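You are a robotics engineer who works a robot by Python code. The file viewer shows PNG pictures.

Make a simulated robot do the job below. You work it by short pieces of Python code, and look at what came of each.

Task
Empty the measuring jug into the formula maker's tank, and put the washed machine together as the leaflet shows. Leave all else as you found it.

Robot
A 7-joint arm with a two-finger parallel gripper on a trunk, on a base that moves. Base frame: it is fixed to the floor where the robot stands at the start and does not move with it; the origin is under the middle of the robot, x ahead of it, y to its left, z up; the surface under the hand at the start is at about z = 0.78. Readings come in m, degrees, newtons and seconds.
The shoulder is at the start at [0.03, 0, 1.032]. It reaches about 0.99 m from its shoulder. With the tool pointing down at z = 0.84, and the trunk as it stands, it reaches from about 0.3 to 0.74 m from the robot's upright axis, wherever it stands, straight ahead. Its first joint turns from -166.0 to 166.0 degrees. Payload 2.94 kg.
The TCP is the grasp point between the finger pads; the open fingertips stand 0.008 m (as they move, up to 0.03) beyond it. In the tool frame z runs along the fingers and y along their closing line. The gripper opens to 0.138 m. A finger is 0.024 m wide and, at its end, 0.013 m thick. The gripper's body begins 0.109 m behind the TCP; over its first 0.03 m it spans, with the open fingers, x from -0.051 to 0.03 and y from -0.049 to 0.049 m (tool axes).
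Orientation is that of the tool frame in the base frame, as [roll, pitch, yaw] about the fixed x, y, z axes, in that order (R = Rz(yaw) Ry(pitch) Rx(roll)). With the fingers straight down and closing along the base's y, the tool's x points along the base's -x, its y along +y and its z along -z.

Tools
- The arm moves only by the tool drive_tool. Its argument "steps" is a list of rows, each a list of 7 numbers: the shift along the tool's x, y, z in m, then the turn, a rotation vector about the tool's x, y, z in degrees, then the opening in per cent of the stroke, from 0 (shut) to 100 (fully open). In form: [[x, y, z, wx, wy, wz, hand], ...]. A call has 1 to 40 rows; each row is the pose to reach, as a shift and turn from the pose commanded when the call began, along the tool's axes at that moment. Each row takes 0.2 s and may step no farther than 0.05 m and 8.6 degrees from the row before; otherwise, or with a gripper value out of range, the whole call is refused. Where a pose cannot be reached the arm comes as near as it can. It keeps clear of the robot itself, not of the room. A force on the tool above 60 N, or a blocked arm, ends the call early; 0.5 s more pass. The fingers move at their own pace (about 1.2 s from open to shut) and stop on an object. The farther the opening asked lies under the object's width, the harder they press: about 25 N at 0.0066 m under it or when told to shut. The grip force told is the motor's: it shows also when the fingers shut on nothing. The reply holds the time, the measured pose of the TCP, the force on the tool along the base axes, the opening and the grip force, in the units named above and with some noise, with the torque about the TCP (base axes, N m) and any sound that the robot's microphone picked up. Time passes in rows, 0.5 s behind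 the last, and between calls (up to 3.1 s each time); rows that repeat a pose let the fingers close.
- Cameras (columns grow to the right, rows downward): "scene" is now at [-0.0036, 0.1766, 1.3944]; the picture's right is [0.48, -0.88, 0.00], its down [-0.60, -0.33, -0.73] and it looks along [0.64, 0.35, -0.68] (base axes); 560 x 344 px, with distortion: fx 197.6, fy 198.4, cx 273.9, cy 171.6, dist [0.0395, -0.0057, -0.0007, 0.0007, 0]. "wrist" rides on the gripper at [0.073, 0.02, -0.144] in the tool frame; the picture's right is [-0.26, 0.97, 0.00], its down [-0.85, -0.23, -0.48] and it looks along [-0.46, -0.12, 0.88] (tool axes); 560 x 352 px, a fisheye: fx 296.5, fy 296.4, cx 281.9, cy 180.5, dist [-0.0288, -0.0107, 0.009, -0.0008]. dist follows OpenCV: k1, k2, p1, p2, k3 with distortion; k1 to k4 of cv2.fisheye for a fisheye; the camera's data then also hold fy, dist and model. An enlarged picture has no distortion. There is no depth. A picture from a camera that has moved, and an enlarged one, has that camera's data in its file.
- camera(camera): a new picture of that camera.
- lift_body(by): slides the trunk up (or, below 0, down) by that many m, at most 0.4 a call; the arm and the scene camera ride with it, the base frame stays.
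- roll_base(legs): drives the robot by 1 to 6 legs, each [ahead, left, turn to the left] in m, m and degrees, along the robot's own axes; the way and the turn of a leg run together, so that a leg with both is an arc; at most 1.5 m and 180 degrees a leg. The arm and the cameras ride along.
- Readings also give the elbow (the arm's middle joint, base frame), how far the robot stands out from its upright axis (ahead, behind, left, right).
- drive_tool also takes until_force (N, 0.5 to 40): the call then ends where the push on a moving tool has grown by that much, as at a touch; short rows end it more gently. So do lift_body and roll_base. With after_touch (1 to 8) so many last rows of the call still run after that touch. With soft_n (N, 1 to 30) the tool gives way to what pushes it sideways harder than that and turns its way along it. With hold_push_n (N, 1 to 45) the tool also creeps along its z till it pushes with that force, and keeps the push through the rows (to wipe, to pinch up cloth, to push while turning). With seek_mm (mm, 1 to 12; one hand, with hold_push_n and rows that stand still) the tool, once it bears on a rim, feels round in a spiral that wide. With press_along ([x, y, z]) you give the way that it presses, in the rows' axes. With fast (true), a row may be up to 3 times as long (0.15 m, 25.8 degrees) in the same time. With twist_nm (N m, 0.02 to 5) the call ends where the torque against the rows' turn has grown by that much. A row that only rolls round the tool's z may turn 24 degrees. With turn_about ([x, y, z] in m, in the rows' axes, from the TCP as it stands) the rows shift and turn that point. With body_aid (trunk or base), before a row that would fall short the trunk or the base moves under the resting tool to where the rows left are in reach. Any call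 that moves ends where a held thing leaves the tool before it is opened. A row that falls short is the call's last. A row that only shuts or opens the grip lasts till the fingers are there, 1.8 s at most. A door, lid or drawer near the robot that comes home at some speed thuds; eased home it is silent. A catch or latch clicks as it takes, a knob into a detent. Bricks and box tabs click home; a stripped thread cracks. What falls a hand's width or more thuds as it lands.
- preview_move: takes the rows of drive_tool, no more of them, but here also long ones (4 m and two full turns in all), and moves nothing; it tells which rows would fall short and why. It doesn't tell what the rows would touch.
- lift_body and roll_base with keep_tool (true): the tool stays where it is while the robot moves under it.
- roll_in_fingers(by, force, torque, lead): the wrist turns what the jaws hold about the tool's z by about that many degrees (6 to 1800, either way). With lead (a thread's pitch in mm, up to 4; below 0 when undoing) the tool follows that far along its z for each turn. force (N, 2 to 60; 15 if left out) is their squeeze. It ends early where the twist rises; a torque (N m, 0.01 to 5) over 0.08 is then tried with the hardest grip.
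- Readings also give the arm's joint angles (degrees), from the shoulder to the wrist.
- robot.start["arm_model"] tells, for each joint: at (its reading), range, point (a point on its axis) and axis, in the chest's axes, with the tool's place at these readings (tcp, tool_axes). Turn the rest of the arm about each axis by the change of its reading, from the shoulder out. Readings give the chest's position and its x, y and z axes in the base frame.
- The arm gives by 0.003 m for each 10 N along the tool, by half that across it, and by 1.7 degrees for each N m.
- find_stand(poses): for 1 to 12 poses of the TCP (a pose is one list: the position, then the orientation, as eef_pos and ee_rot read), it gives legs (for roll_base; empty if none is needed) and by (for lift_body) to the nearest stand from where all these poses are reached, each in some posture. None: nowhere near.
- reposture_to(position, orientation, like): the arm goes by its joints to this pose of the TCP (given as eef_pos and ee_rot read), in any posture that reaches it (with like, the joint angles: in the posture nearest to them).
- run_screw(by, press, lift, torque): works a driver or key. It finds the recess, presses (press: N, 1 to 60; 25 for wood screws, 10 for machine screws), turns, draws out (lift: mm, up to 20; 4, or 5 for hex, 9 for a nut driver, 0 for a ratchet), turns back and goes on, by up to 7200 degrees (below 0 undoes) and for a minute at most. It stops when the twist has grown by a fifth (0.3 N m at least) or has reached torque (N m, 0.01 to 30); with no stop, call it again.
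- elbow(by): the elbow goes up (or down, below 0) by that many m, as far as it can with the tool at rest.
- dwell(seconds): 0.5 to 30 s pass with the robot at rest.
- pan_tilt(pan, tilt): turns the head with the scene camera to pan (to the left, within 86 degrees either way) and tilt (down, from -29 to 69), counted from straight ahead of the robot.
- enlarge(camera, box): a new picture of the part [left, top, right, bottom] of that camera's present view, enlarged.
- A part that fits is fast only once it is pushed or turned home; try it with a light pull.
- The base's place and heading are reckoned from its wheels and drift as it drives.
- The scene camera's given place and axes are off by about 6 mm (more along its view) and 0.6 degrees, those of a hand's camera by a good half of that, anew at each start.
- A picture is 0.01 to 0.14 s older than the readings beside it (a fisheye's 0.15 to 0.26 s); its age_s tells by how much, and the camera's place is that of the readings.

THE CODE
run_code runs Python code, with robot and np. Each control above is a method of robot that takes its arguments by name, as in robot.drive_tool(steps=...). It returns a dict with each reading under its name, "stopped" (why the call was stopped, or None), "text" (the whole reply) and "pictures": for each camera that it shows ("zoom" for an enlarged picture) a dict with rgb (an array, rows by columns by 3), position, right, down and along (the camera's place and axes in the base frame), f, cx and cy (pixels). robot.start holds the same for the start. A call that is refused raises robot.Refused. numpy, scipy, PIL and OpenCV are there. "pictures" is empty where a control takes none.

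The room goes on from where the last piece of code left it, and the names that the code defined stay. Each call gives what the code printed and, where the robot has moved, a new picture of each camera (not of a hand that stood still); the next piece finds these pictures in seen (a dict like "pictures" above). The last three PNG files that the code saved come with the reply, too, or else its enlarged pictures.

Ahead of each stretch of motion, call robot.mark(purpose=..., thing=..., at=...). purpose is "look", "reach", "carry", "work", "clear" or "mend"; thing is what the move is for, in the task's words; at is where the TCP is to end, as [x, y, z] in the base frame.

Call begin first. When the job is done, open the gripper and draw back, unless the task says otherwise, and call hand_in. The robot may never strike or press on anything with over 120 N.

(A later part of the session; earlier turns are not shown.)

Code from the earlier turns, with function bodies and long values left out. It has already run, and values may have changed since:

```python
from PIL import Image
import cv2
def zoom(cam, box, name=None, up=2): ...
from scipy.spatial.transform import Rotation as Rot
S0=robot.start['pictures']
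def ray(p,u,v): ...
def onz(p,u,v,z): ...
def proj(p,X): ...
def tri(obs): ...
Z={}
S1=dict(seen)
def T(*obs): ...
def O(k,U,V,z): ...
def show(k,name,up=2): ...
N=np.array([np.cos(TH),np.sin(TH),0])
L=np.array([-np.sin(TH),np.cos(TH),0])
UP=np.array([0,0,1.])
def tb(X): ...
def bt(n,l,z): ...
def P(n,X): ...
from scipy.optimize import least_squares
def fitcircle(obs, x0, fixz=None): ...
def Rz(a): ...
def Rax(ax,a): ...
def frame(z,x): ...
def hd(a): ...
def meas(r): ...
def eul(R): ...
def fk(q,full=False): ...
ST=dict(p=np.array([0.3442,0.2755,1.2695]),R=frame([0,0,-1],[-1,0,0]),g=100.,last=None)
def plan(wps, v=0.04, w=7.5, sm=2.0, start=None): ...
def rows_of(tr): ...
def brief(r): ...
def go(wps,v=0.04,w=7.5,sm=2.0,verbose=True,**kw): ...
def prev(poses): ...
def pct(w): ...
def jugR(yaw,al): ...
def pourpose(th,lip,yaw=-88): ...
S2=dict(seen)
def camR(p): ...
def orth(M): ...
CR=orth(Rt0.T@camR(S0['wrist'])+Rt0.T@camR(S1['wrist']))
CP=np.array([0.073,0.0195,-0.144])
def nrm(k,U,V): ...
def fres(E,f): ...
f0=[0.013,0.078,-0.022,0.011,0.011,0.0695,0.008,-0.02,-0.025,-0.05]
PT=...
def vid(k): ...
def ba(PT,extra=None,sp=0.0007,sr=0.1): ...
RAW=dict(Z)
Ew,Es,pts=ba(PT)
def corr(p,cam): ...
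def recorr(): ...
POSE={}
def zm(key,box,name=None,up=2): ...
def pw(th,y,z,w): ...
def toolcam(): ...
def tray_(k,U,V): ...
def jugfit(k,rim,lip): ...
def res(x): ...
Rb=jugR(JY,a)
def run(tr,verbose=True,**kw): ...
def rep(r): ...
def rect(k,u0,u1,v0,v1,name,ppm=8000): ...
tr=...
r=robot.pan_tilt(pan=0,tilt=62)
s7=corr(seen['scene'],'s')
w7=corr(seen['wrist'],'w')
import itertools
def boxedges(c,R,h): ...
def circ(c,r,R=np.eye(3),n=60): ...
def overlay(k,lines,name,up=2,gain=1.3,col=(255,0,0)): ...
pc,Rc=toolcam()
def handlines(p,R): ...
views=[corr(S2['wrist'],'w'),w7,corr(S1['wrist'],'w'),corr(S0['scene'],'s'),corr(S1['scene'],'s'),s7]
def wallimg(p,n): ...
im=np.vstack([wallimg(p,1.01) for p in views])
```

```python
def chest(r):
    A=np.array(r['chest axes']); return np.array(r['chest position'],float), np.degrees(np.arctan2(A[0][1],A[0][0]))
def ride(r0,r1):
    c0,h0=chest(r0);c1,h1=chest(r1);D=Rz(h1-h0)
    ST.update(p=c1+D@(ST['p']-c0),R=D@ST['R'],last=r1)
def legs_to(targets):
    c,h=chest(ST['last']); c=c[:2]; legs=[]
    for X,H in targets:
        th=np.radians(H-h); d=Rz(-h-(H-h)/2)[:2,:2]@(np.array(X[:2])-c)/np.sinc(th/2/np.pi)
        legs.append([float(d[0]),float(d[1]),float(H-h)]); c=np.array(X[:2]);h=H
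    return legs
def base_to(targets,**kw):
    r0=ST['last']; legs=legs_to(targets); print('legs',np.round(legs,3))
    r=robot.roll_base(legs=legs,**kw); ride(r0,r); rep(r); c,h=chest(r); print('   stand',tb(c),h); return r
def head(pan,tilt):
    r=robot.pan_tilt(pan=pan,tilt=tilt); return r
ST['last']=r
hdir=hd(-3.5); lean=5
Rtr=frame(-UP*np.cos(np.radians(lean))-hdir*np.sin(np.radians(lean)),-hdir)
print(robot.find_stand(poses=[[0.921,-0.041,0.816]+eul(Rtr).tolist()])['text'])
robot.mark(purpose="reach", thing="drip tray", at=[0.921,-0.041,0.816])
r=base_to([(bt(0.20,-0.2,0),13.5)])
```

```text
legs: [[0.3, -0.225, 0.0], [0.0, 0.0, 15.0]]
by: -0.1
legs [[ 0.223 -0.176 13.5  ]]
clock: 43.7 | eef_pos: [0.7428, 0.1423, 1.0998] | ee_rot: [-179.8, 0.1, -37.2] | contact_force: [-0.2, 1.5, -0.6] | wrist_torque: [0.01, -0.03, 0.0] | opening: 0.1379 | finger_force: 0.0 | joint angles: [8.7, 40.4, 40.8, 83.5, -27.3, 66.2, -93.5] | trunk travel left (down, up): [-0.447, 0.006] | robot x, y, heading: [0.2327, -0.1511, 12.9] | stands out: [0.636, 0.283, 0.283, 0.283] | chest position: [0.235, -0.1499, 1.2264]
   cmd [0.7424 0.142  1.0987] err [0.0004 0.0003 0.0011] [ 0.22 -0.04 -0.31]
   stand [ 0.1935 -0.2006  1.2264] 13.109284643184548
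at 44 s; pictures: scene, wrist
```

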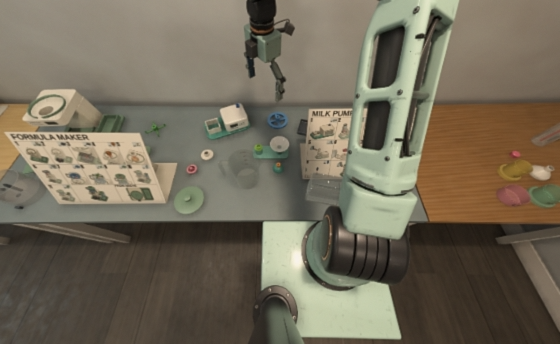

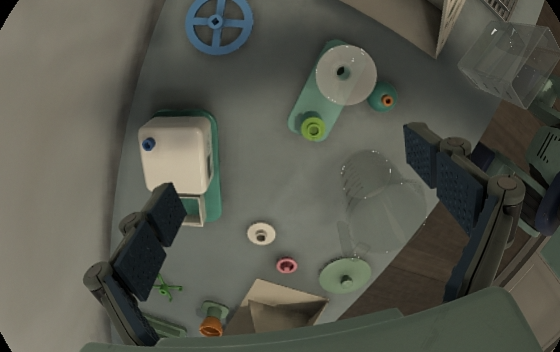

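```python
zm('a_w8',[175,0,405,150],'a.png')
zm('b_w8',[140,210,380,345],'b.png')
zm('m_s8',[20,80,180,150],'c.png')
```

```text
at 44 s; pictures: a.png, b.png, c.png
```

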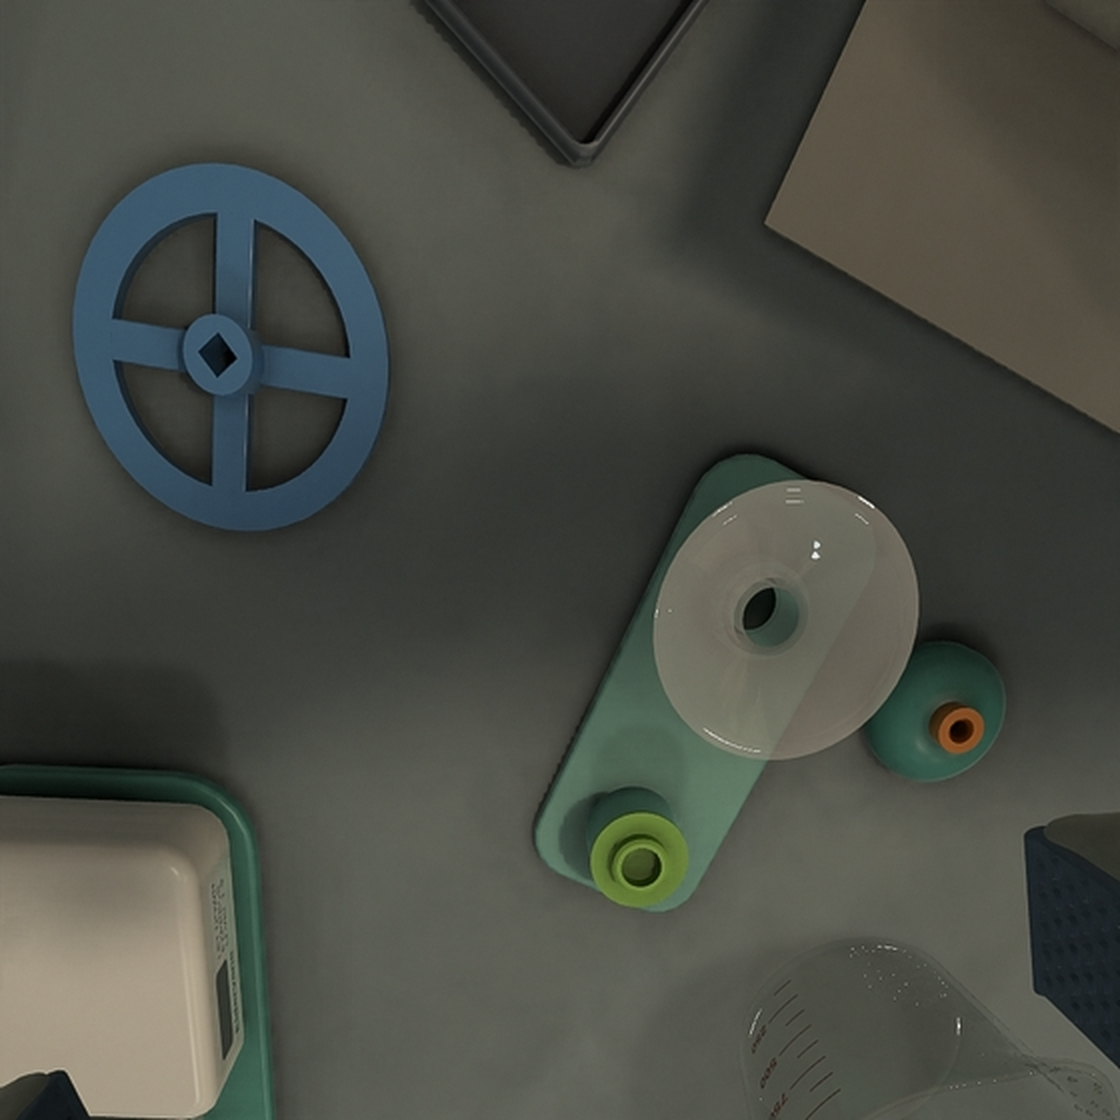

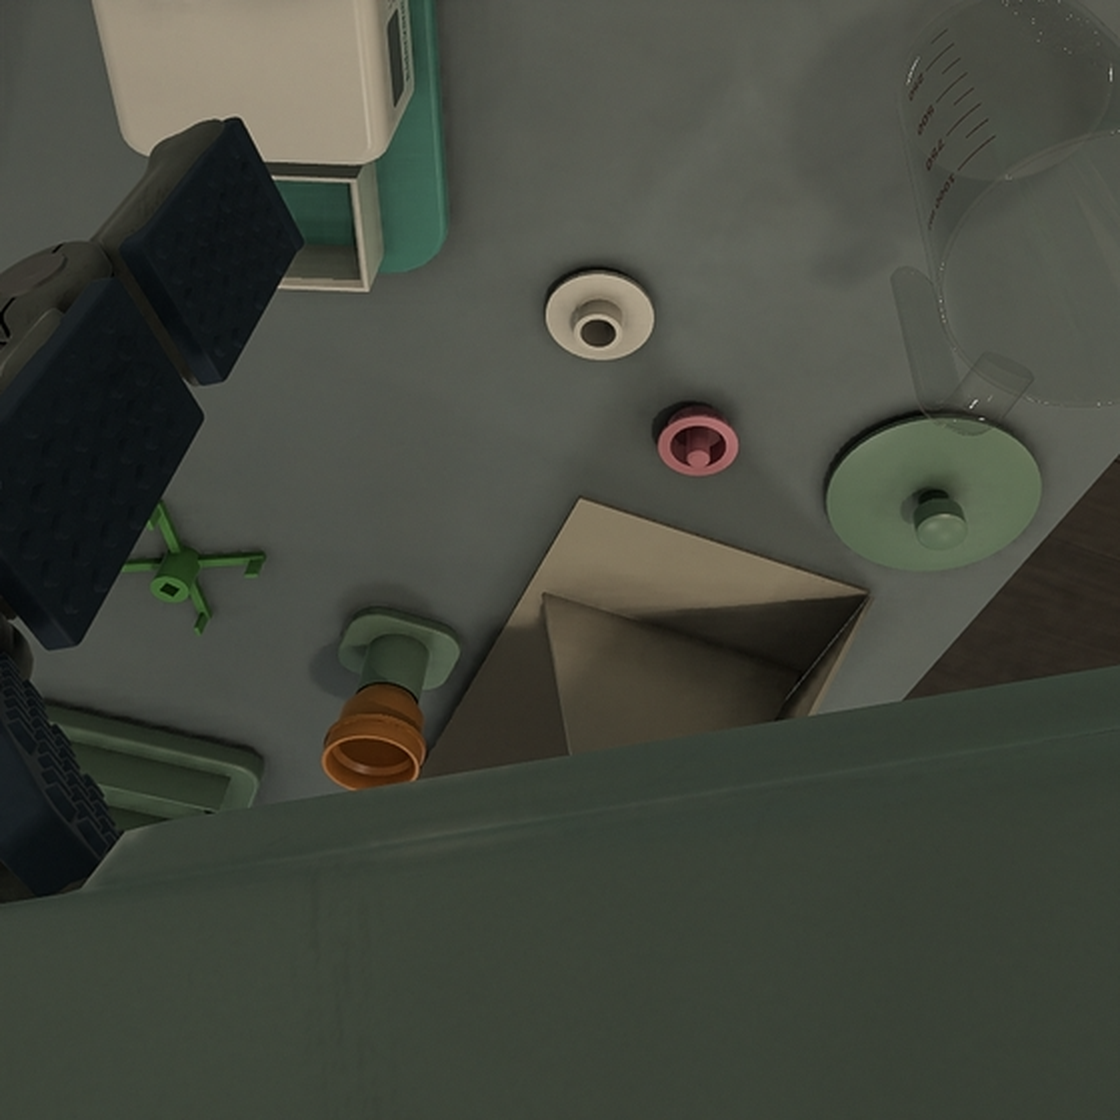

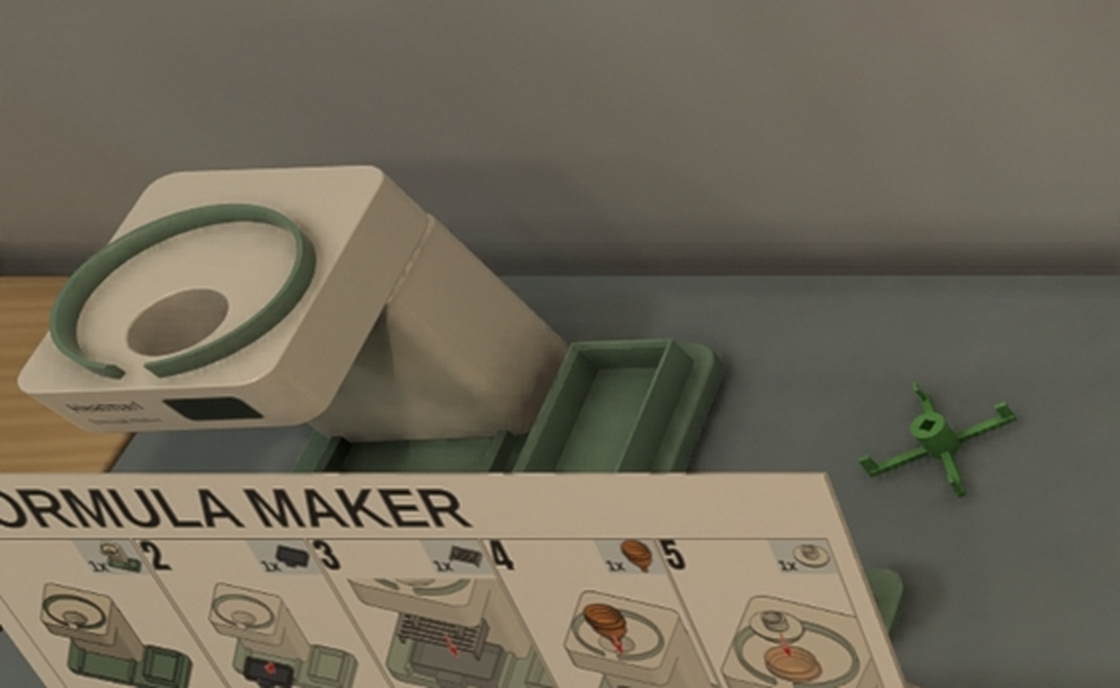

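```python
def add(n,*obs): PT.setdefault(n,[]).extend(obs)
add('l2BL',('pour_w3',416,549),('body_w7',313,475))
add('green',('pour_w3',360,1061),('pour_w5',176,340),('body_w7',101,712),('a_w8',638,864))
add('nub',('pour_w5',159,131),('body_w7',217,616),('a_w8',961,730))
add('cap',('pour_w4',549,906),('cap_w7',201,406),('b_w8',598,333))
add('l2foot',('body_w7',67,410),('a_w8',765,223))
add('hub',('a_w8',217,355))
add('lBR',('pour_w4',853,869),('cap_w7',823,795),('b_w8',870,595))
add('lfoot',('leaf_s0',876,444),('leaf_s1',938,450),('fun_w4',638,48),('pour_w5',511,366),('cap_w7',299,707),('b_w8',581,498))
add('lTR',('leaf_s0',842,173),('leaf_s1',911,255),('pour_w5',626,643),('m_s8',826,473))
add('lTL',('leaf_s0',244,87),('leaf_s1',380,158)); add('lBL',('leaf_s0',249,513),('leaf_s1',377,521))
add('stir',('fun_w4',291,392),('b_w8',170,590),('m_s8',927,425))
add('funnel',('fun_w4',700,470),('fun_w7',624,651),('b_w8',372,762))
add('sockBR',('mach_s1',877,427),('mach_w1',553,719),('fun_w4',360,573),('m_s8',673,339))
add('sockBL',('mach_s1',750,411),('mach_w1',701,656),('fun_w4',428,600),('m_s8',570,343))
add('hole',('mach_s0',452,395),('mach_s1',407,292),('m_s8',178,322))
add('display',('mach_s1',412,397),('fun_w4',860,827),('m_s8',212,408))
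STAND=[8]
def stand_of(v): return sum(int(v[1:])>=s for s in STAND)
from scipy.sparse import lil_matrix
PIV=np.array([0.6,0.4,0])
def ba(PT,sp=0.0008,sr=0.1,quiet=False):
    views=sorted({vid(k) for o in PT.values() for k,_,_ in o}); names=[n for n in PT if len(PT[n])>1]
    X0=np.concatenate([tri([(Z[k],U/2,V/2) for k,U,V in PT[n]])[0] for n in names])
    nv=len(views);ns=len(STAND);o=22+6*nv+3*ns
    x0=np.r_[Ew,Es,f0,np.zeros(6*nv+3*ns),X0]
    OB=[(j,views.index(vid(k)),stand_of(vid(k)),vid(k)[0]=='w',orth(camR(RAW[k])),RAW[k]['position'],nrm(k,U,V),max(0.0008,1.0/RAW[k]['f']),n,k) for j,n in enumerate(names) for k,U,V in PT[n]]
    J,I,S_,W_,RR,PP,NN,SG=[np.array([b[i] for b in OB]) for i in range(8)]
    def res(x):
        Ew,Es=x[:6],x[6:12]; V=x[22:22+6*nv].reshape(-1,6); D=np.vstack([np.zeros(3),x[22+6*nv:o].reshape(-1,3)]); X=x[o:].reshape(-1,3)[J]
        d=D[S_]; X=Rot.from_rotvec(d[:,2:3]*UP).apply(X-PIV)+PIV+np.c_[d[:,:2],0*d[:,0]]
        E=np.where(W_[:,None],Ew,Es)+V[I]
        c=Rot.from_rotvec(E[:,3:]).inv().apply(np.einsum('nji,nj->ni',RR,X-PP)-E[:,:3])
        return np.r_[((c[:,:2]/c[:,2:]-NN)/SG[:,None]).ravel(),fres(Ew,x[12:22]),Ew[:3]/0.004,Ew[3:]/0.007,Es[:3]/0.007,Es[3:]/0.011,(V[:,:3]/sp).ravel(),(V[:,3:]/np.radians(sr)).ravel(),(np.diff(D,axis=0)/0.03).ravel()]
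    s=least_squares(res,x0,x_scale='jac',loss='soft_l1',f_scale=2)
    sd=np.sqrt(np.diag(np.linalg.inv(s.jac.T@s.jac)))
    print('wrist',CR@s.x[:3],np.degrees(s.x[3:6]),'sd',sd[:3],np.degrees(sd[3:6]))
    print('scene',s.x[6:9],np.degrees(s.x[9:12]),'sd',sd[6:9],np.degrees(sd[9:12]),'rms',np.std(s.fun))
    D=np.vstack([np.zeros(3),s.x[22+6*nv:o].reshape(-1,3)]); print('drift',D*[1,1,57.3])
    e=np.linalg.norm(s.fun[:2*len(OB)].reshape(-1,2),axis=1); print('outliers',[(b[8],b[9],round(x,1)) for b,x in zip(OB,e) if x>3])
    pts={n:s.x[o+3*j:o+3*j+3] for j,n in enumerate(names)}
    VE={v:s.x[22+6*i:28+6*i] for i,v in enumerate(views)}
    if not quiet:
        for v in views: print(v,VE[v][:3],np.degrees(VE[v][3:]).round(2))
        for n in names: print(n,pts[n],tb(pts[n]))
    return s.x[:6],s.x[6:12],pts,D,VE
Ew,Es,pts,DR,VE=ba(PT); recorr()
def m2o(X,d=None):
    d=DR[-1] if d is None else d; return Rz(np.degrees(d[2]))@(np.array(X)-PIV)+PIV+[d[0],d[1],0]
def o2m(X,d=None):
    d=DR[-1] if d is None else d; return Rz(-np.degrees(d[2]))@(np.array(X)-PIV-[d[0],d[1],0])+PIV
print('handle',T(('tray_s0',743,309),('tray_w1',485,722),('tray_w2',328,430)),T(('tray_s0',840,335),('tray_w1',408,733),('tray_w2',347,358)))
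```

```text
wrist [-0.0009 -0.0032  0.0023] [ 0.3333 -0.2107 -0.1257] sd [0.0003 0.0005 0.0012] [0.0782 0.0784 0.0503]
scene [-0.0004  0.006  -0.0094] [-0.1247 -0.1661 -0.0566] sd [0.0022 0.0024 0.002 ] [0.1575 0.1216 0.099 ] rms 0.5567702044492903
drift [[ 0.      0.      0.    ]
 [-0.0038  0.0008  0.0653]]
outliers []
s0 [-0.     -0.0001  0.0002] [0. 0. 0.]
s1 [ 0.0001  0.     -0.0002] [ 0.01 -0.02 -0.01]
s8 [-0.0001  0.0002 -0.    ] [-0.01  0.01  0.  ]
w0 [ 0.0001  0.0004 -0.0005] [-0.12  0.01 -0.05]
w1 [ 0.0002 -0.0001  0.0001] [ 0.   -0.03 -0.  ]
w2 [ 0.0004 -0.0007 -0.0003] [0.01 0.08 0.04]
w3 [-0.0001 -0.     -0.0003] [-0.   -0.02  0.  ]
w4 [-0.      0.0002  0.    ] [-0.07  0.01 -0.03]
w5 [ 0.0001 -0.0005 -0.0001] [ 0.04 -0.06  0.02]
w7 [-0.0004 -0.0003  0.0008] [ 0.06 -0.03 -0.04]
w8 [-0.0001 -0.0002  0.    ] [-0.04  0.01 -0.02]
nub [0.6122 0.0589 0.8171] [ 0.609  -0.0857  0.8171]
green [0.6748 0.1657 0.8322] [0.6948 0.0036 0.8322]
hub [0.8861 0.124  0.8105] [ 0.8906 -0.0863  0.8105]
tNL [0.8245 0.012  0.8006] [ 0.8046 -0.1808  0.8006]
tNR [ 0.8215 -0.0849  0.8001] [ 0.7789 -0.2744  0.8001]
tFL [0.9068 0.0068 0.8024] [ 0.8833 -0.205   0.8024]
tFR [ 0.9037 -0.0898  0.8009] [ 0.8578 -0.2983  0.8009]
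l2BL [ 0.5834 -0.0571  0.7852] [ 0.5539 -0.1917  0.7852]
l2foot [ 0.7701 -0.0139  0.7836] [ 0.7456 -0.1933  0.7836]
lBR [0.3477 0.4712 0.7846] [0.4481 0.377  0.7846]
cap [0.6044 0.3979 0.8012] [0.6806 0.2458 0.8012]
lfoot [0.534  0.5147 0.7828] [0.6394 0.3759 0.7828]
lTR [0.4933 0.5044 1.0453] [0.5974 0.3753 1.0453]
lTL [0.3949 0.9116 1.0458] [0.5969 0.7942 1.0458]
lBL [0.2495 0.8783 0.7848] [0.4477 0.7958 0.7848]
stir [0.6896 0.7051 0.8015] [0.8351 0.5246 0.8015]
funnel [0.5476 0.6891 0.8581] [0.6934 0.5423 0.8581]
sockBR [0.7085 0.8972 0.8178] [0.8984 0.707  0.8178]
sockBL [0.691  0.9635 0.8162] [0.8968 0.7756 0.8162]
hole [0.5648 1.0196 0.9479] [0.7873 0.8595 0.9479]
display [0.5243 0.982  0.9303] [0.739  0.8325 0.9303]
handle (array([ 0.9303, -0.0282,  0.7987]), [0.0008, 0.0003, 0.0007]) (array([ 0.9308, -0.0574,  0.7978]), [0.0002, 0.0008, 0.0009])
at 44 s; pictures: none, as the robot has not moved
```

```python
hc=m2o([0.9205,-0.0425,0.785]); ptr=hc-Rtr[:,2]*0.03
pre=ptr+UP*0.055
wps=[dict(p=[0.86,0.025,1.05],R=frame(-UP,hd(-145)),g=pct(0.07),w=8),dict(p=pre+UP*0.04,R=Rtr,g=pct(0.055),w=8),dict(p=pre,v=0.02)]
pr=prev([(k['p'],k.get('R',Rtr)) for k in wps]+[(ptr,Rtr)])
if 'every row' in pr['text']:
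    r=go(wps); print(r['elbow'])
    zm('tray_w9',[150,10,400,260],'a.png')
```

```text
every row is in reach
clock: 48.6 | eef_pos: [0.919, -0.0376, 0.8703] | ee_rot: [179.8, -5.0, 176.4] | contact_force: [0.4, 0.1, 0.2] | wrist_torque: [-0.01, 0.02, -0.03] | opening: 0.0547 | finger_force: 0.0 | joint angles: [6.1, 77.8, 4.8, 39.4, -3.7, 67.7, 13.3] | trunk travel left (down, up): [-0.447, 0.006] | robot x, y, heading: [0.2332, -0.1513, 12.9] | stands out: [0.758, 0.283, 0.283, 0.283] | chest position: [0.2359, -0.1499, 1.2267]
   cmd [ 0.9198 -0.0415  0.8699] err [-0.0008  0.0039  0.0004] [ 0.2  -0.01 -0.12]
[0.6228, -0.098, 1.2712]
at 49 s; pictures: scene, wrist, a.png
```

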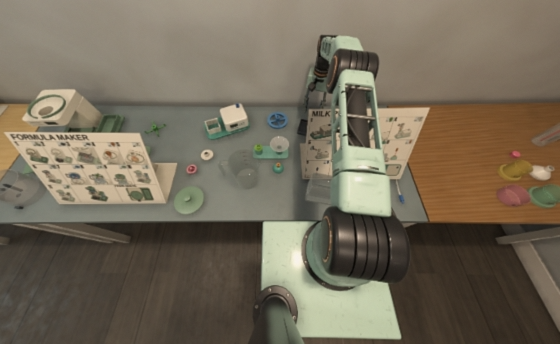

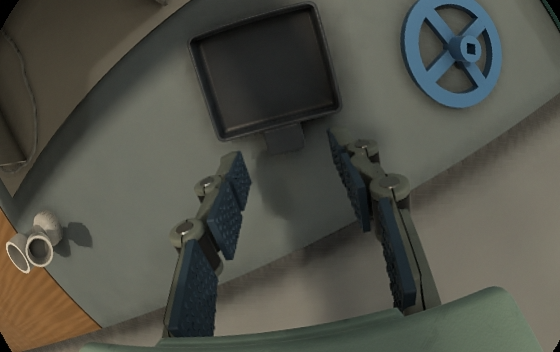

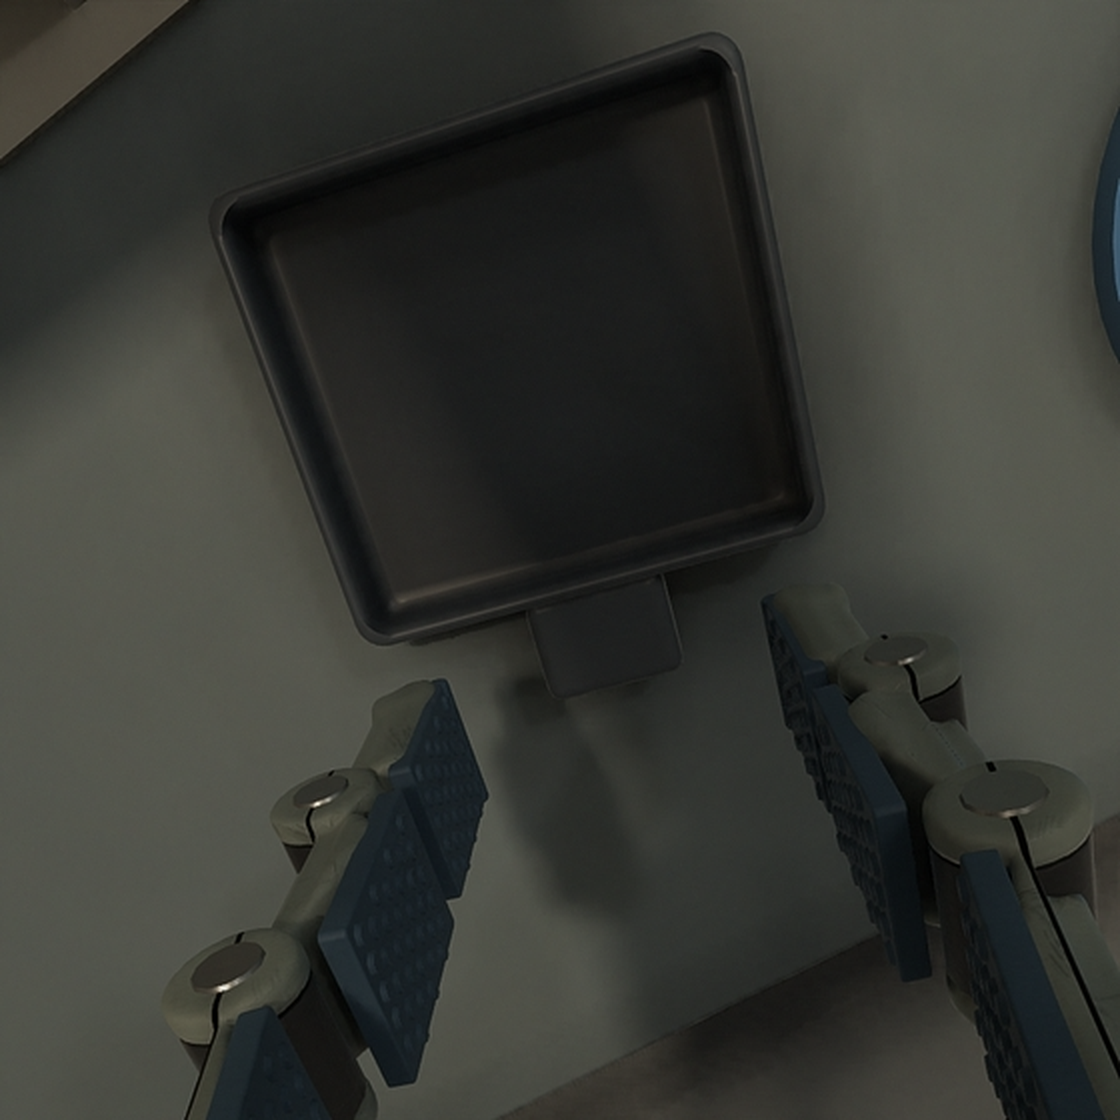

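```python
def toolpose(k):
    R=orth(camR(RAW[k]))@CR.T; return RAW[k]['position']-R@CP,R
def OT(k,U,V,axis,val):
    o,d=tray_(k,U,V); return o+d*(val-o[axis])/d[axis]
print(toolpose('tray_w9')[0],eul(toolpose('tray_w9')[1]))
for n,(U,V,z) in dict(h1=(553,700,.799),h2=(684,664,.799),h3=(526,610,.799),h4=(663,575,.799),l1=(213,235,.801),l2=(355,625,.801),r1=(745,65,.801),r2=(823,500,.801),b1=(235,188,.801),b2=(700,33,.801),f1=(395,645,.801),f2=(800,537,.801)).items(): print(n,O('tray_w9',U,V,z))
print('tips',OT('tray_w9',446,680,0,0.0114),OT('tray_w9',762,598,0,0.0114),OT('tray_w9',488,795,0,-0.0114),'pins',OT('tray_w9',321,789,0,0.013),OT('tray_w9',895,650,0,0.013))
```

```text
[ 0.9184 -0.0375  0.8694] [179.7986  -5.0105 176.4243]
h1 [ 0.9249 -0.0552  0.799 ]
h2 [ 0.9261 -0.0262  0.799 ]
h3 [ 0.9046 -0.0539  0.799 ]
h4 [ 0.9066 -0.0248  0.799 ]
l1 [ 0.8213 -0.0838  0.801 ]
l2 [ 0.896  -0.0885  0.801 ]
r1 [0.8274 0.0144 0.801 ]
r2 [0.902  0.0095 0.801 ]
b1 [ 0.8158 -0.0766  0.801 ]
b2 [0.8206 0.0085 0.801 ]
f1 [ 0.9026 -0.0822  0.801 ]
f2 [0.9076 0.0034 0.801 ]
tips [ 0.0114 -0.0276  0.0282] [0.0114 0.0276 0.0288] [-0.0114 -0.0273  0.0273] pins [ 0.013  -0.041  -0.0077] [ 0.013   0.0407 -0.0083]
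at 49 s; pictures: none, as the robot has not moved
```

```python
def sync(k=None):
    pm,Rm=meas(ST['last'])
    if k: pm=(pm+toolpose(k)[0])/2
    ST['p']=pm
sync('tray_w9')
ptr=np.array([0.9192,-0.0404,0.786])-Rtr[:,2]*0.03
tr=plan([dict(p=ptr,v=0.016)],sm=1.5)+[(ptr,Rtr,pct(0.018))]
r=run(tr)
```

```text
clock: 50.7 | eef_pos: [0.9229, -0.0438, 0.8167] | ee_rot: [179.8, -5.0, 176.4] | contact_force: [-0.8, -0.1, 0.4] | wrist_torque: [0.03, 0.02, 0.0] | opening: 0.0304 | finger_force: 24.4 | joint angles: [6.2, 85.9, 4.6, 31.6, -3.7, 67.4, 12.5] | trunk travel left (down, up): [-0.447, 0.006] | robot x, y, heading: [0.2332, -0.1513, 12.9] | stands out: [0.759, 0.283, 0.283, 0.283] | chest position: [0.236, -0.1499, 1.2267]
   cmd [ 0.9218 -0.0406  0.8159] err [ 0.0011 -0.0032  0.0008] [ 0.2  -0.01 -0.12]
at 51 s; pictures: scene, wrist
```

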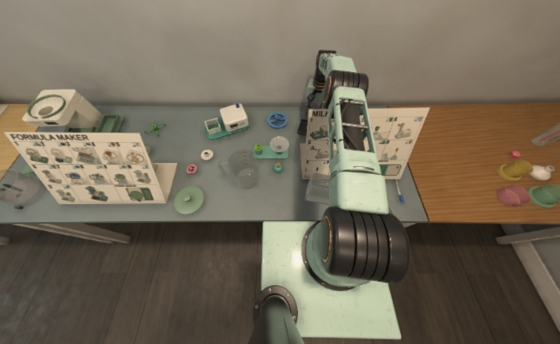

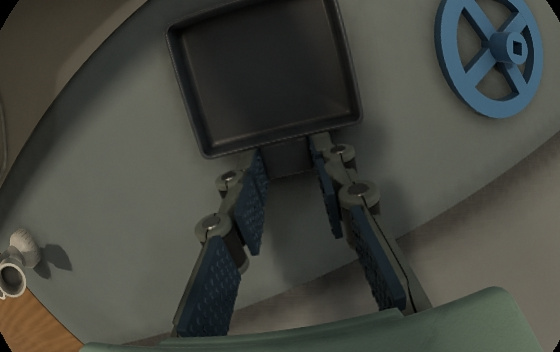

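```python
ST['p']=ST['p']+np.array([0.0005,-0.0018,0.0004])
zm('trayheld_w10',[150,0,400,230])
def leanR(yaw,lean):  # camera side toward yaw; lean>0: fingers point toward yaw
    return frame(-UP*np.cos(np.radians(lean))+hd(yaw)*np.sin(np.radians(lean)),hd(yaw))
robot.mark(purpose="carry", thing="drip tray", at=bt(0.725,0.86,0.83).tolist())
wps=[dict(p=ST['p']+UP*0.05-N*0.005,v=0.02),dict(p=bt(0.85,-0.17,1.05),R=leanR(270,5)),dict(p=bt(0.78,-0.09,1.12),R=leanR(320,5)),dict(p=bt(0.66,-0.02,1.125),R=leanR(373.5,5))]
pr=prev([(k['p'],k.get('R',Rtr)) for k in wps])
if 'every row' in pr['text']:
    r=go(wps,w=8); print(r['elbow'])
    if not r['stopped']:
        r=base_to([(bt(0.15,0.68,0),13.5)])
```

```text
every row is in reach
clock: 57.1 | eef_pos: [0.6457, 0.135, 1.1258] | ee_rot: [-179.8, -4.8, 13.1] | contact_force: [-0.9, 0.3, -0.9] | wrist_torque: [-0.02, 0.04, -0.01] | opening: 0.0304 | finger_force: 24.9 | joint angles: [17.9, 25.0, 52.4, 106.2, -26.7, 56.4, -134.3] | trunk travel left (down, up): [-0.447, 0.006] | robot x, y, heading: [0.2332, -0.1513, 12.9] | stands out: [0.547, 0.283, 0.283, 0.283] | chest position: [0.2361, -0.1498, 1.2269]
   cmd [0.6464 0.1346 1.125 ] err [-0.0007  0.0004  0.0008] [ 0.15  0.24 -0.38]
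[0.4376, -0.1254, 1.5456]
legs [[-0.048  0.881  0.385]]
clock: 65.2 | eef_pos: [0.3971, 0.9692, 1.1261] | ee_rot: [-179.8, -4.8, 14.0] | contact_force: [0.1, -0.1, 0.1] | wrist_torque: [0.02, 0.03, 0.0] | opening: 0.03 | finger_force: 25.2 | joint angles: [17.9, 25.1, 52.3, 106.2, -26.6, 56.4, -134.2] | trunk travel left (down, up): [-0.447, 0.006] | robot x, y, heading: [-0.0051, 0.6767, 14.1] | stands out: [0.548, 0.283, 0.283, 0.283] | chest position: [-0.0081, 0.6774, 1.2278]
   cmd [0.3971 0.969  1.1259] err [-0.      0.0002  0.0002] [ 0.14  0.24 -0.5 ]
   stand [0.1503 0.6606 1.2278] 14.12795443288922
at 65 s; pictures: scene, wrist, 091_zoom.png
```

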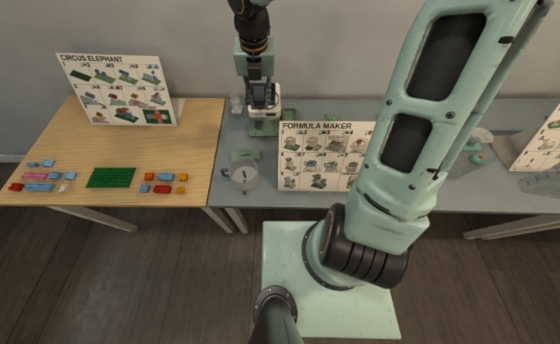

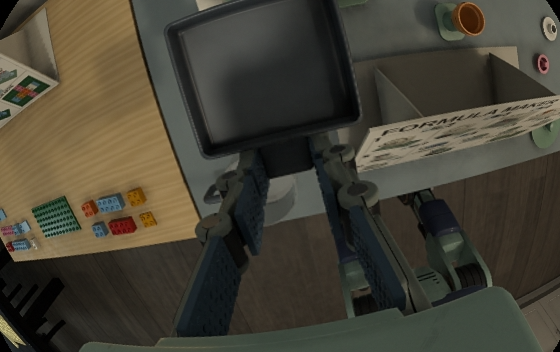

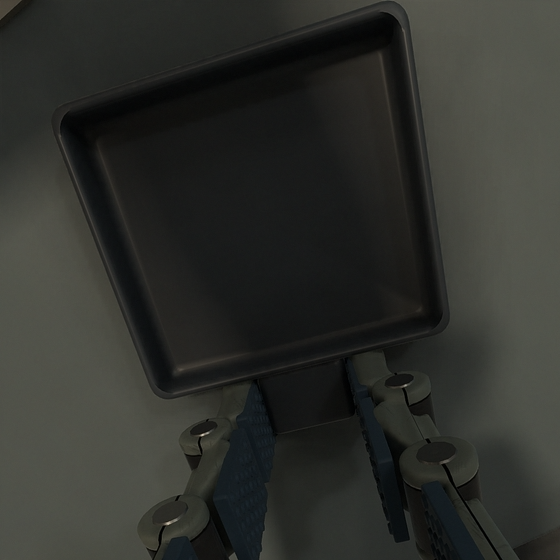

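```python
zm('m_s11',[215,75,325,195],'a.png',3)
zm('a_w11',[320,0,560,190],'b.png')
zm('trayheld_w11',[150,0,400,230],'c.png')
```

```text
at 65 s; pictures: a.png, b.png, c.png
```

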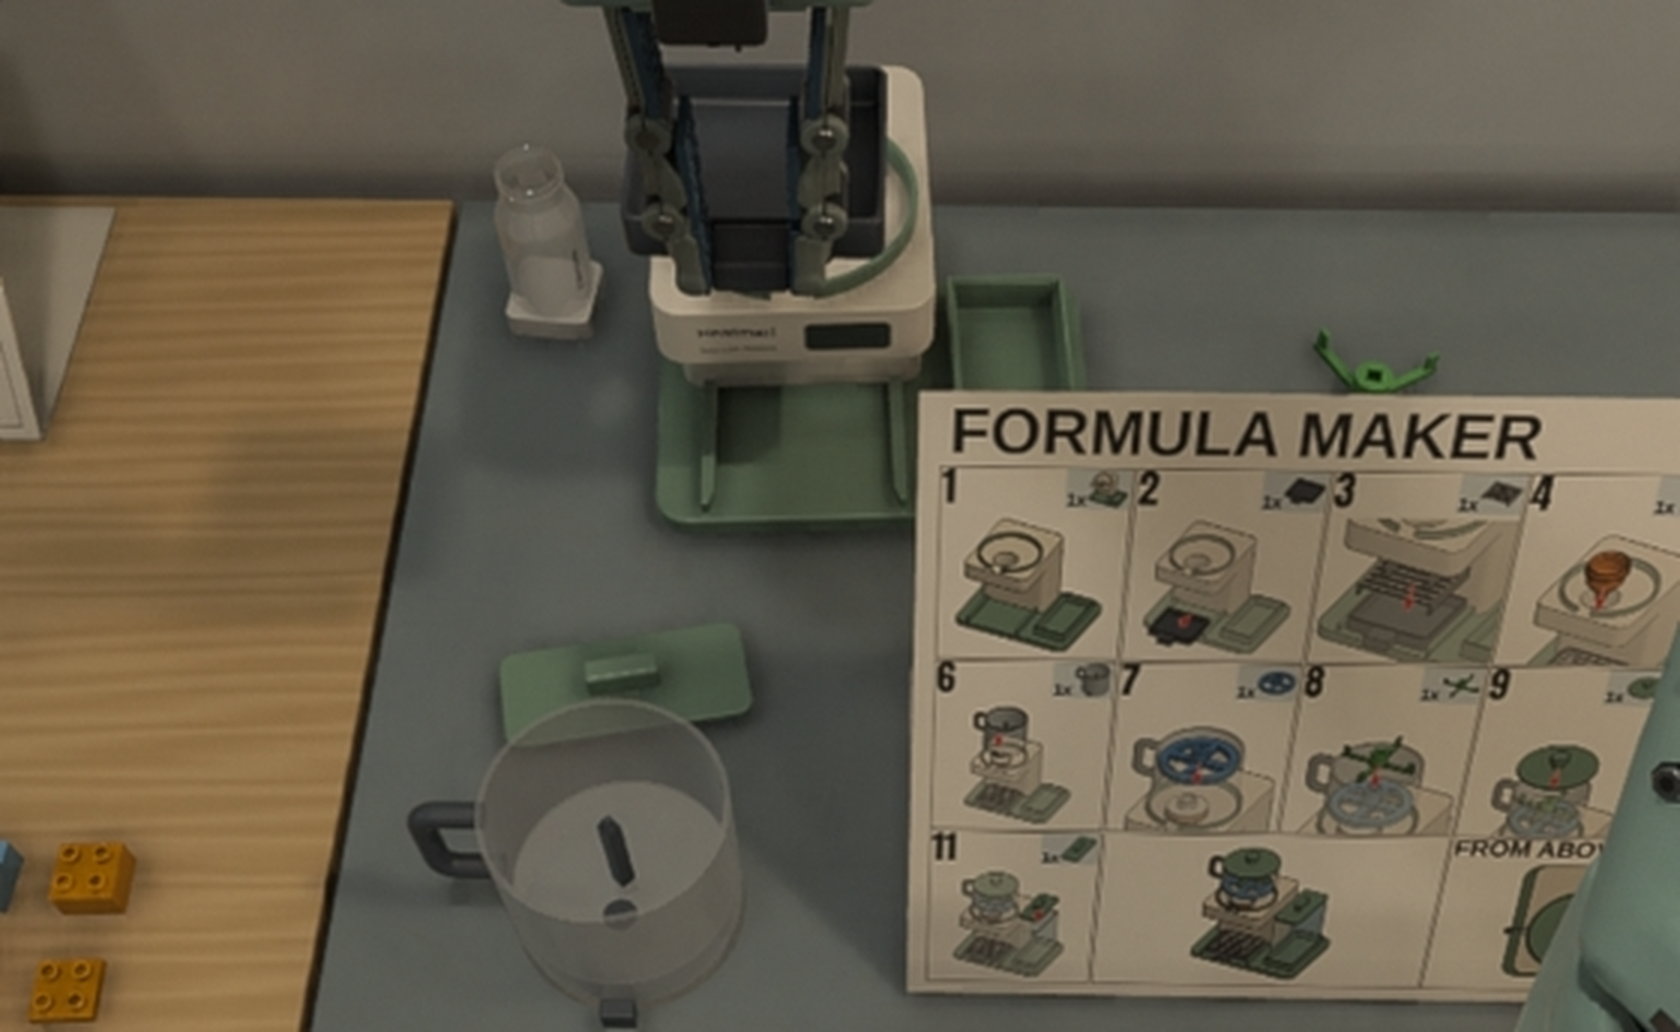

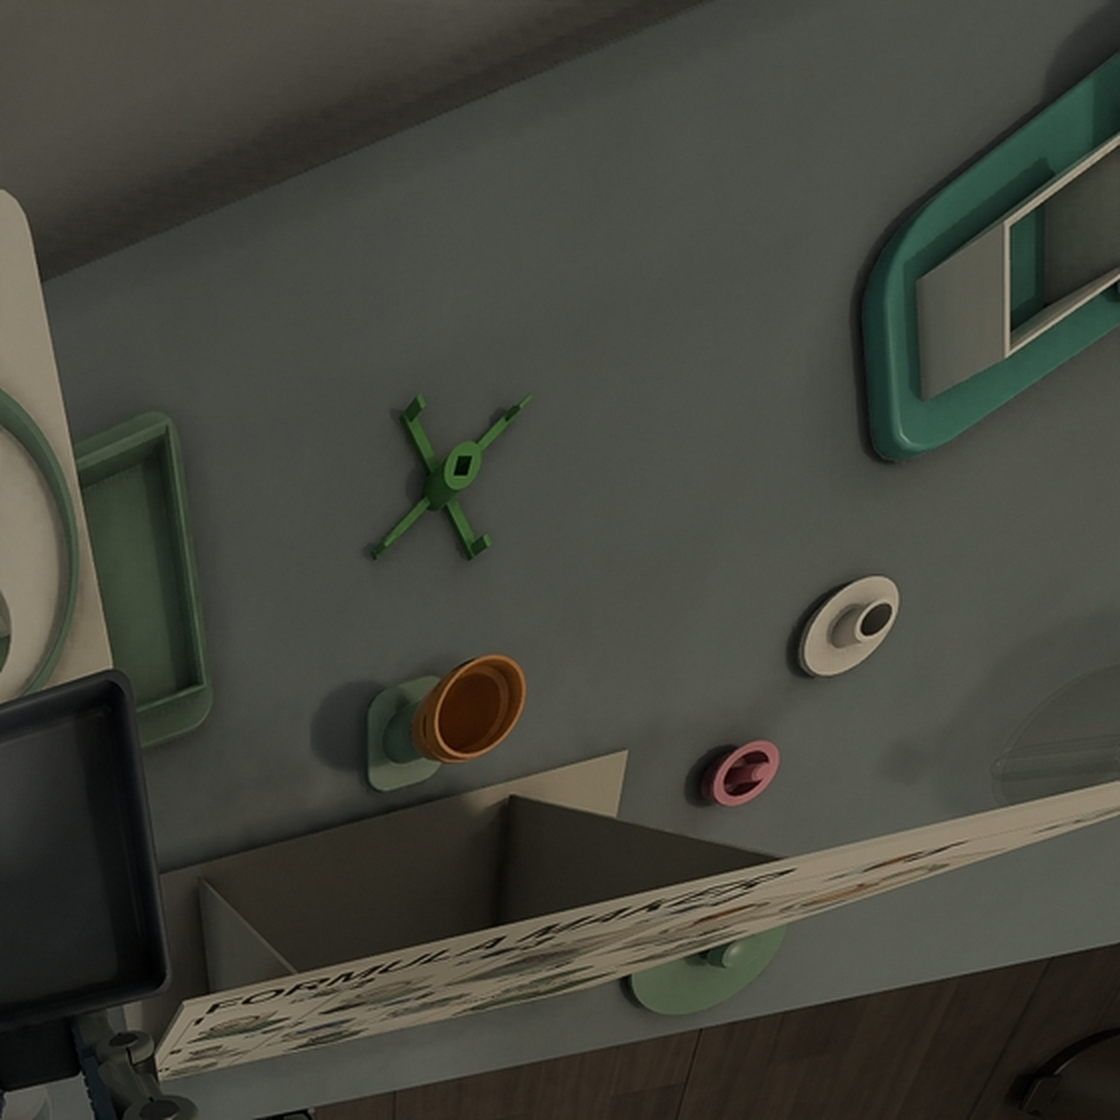

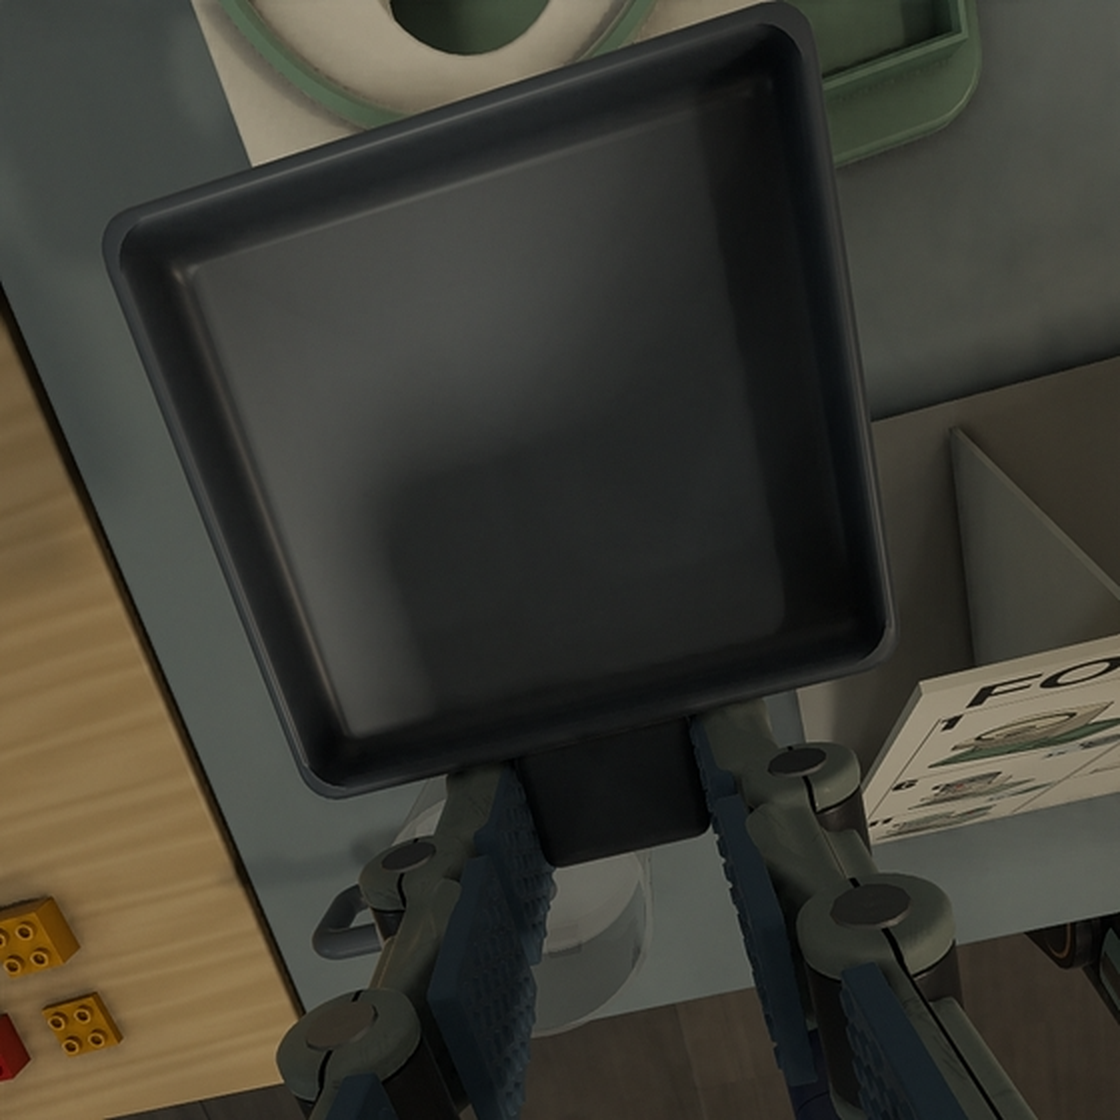

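```python
zm('base_s11',[235,98,305,142],'a.png')
zm('cont_s11',[215,143,290,195],'b.png')
zm('leaf_s11',[255,105,395,200],'c.png')
```

```text
at 65 s; pictures: a.png, b.png, c.png
```

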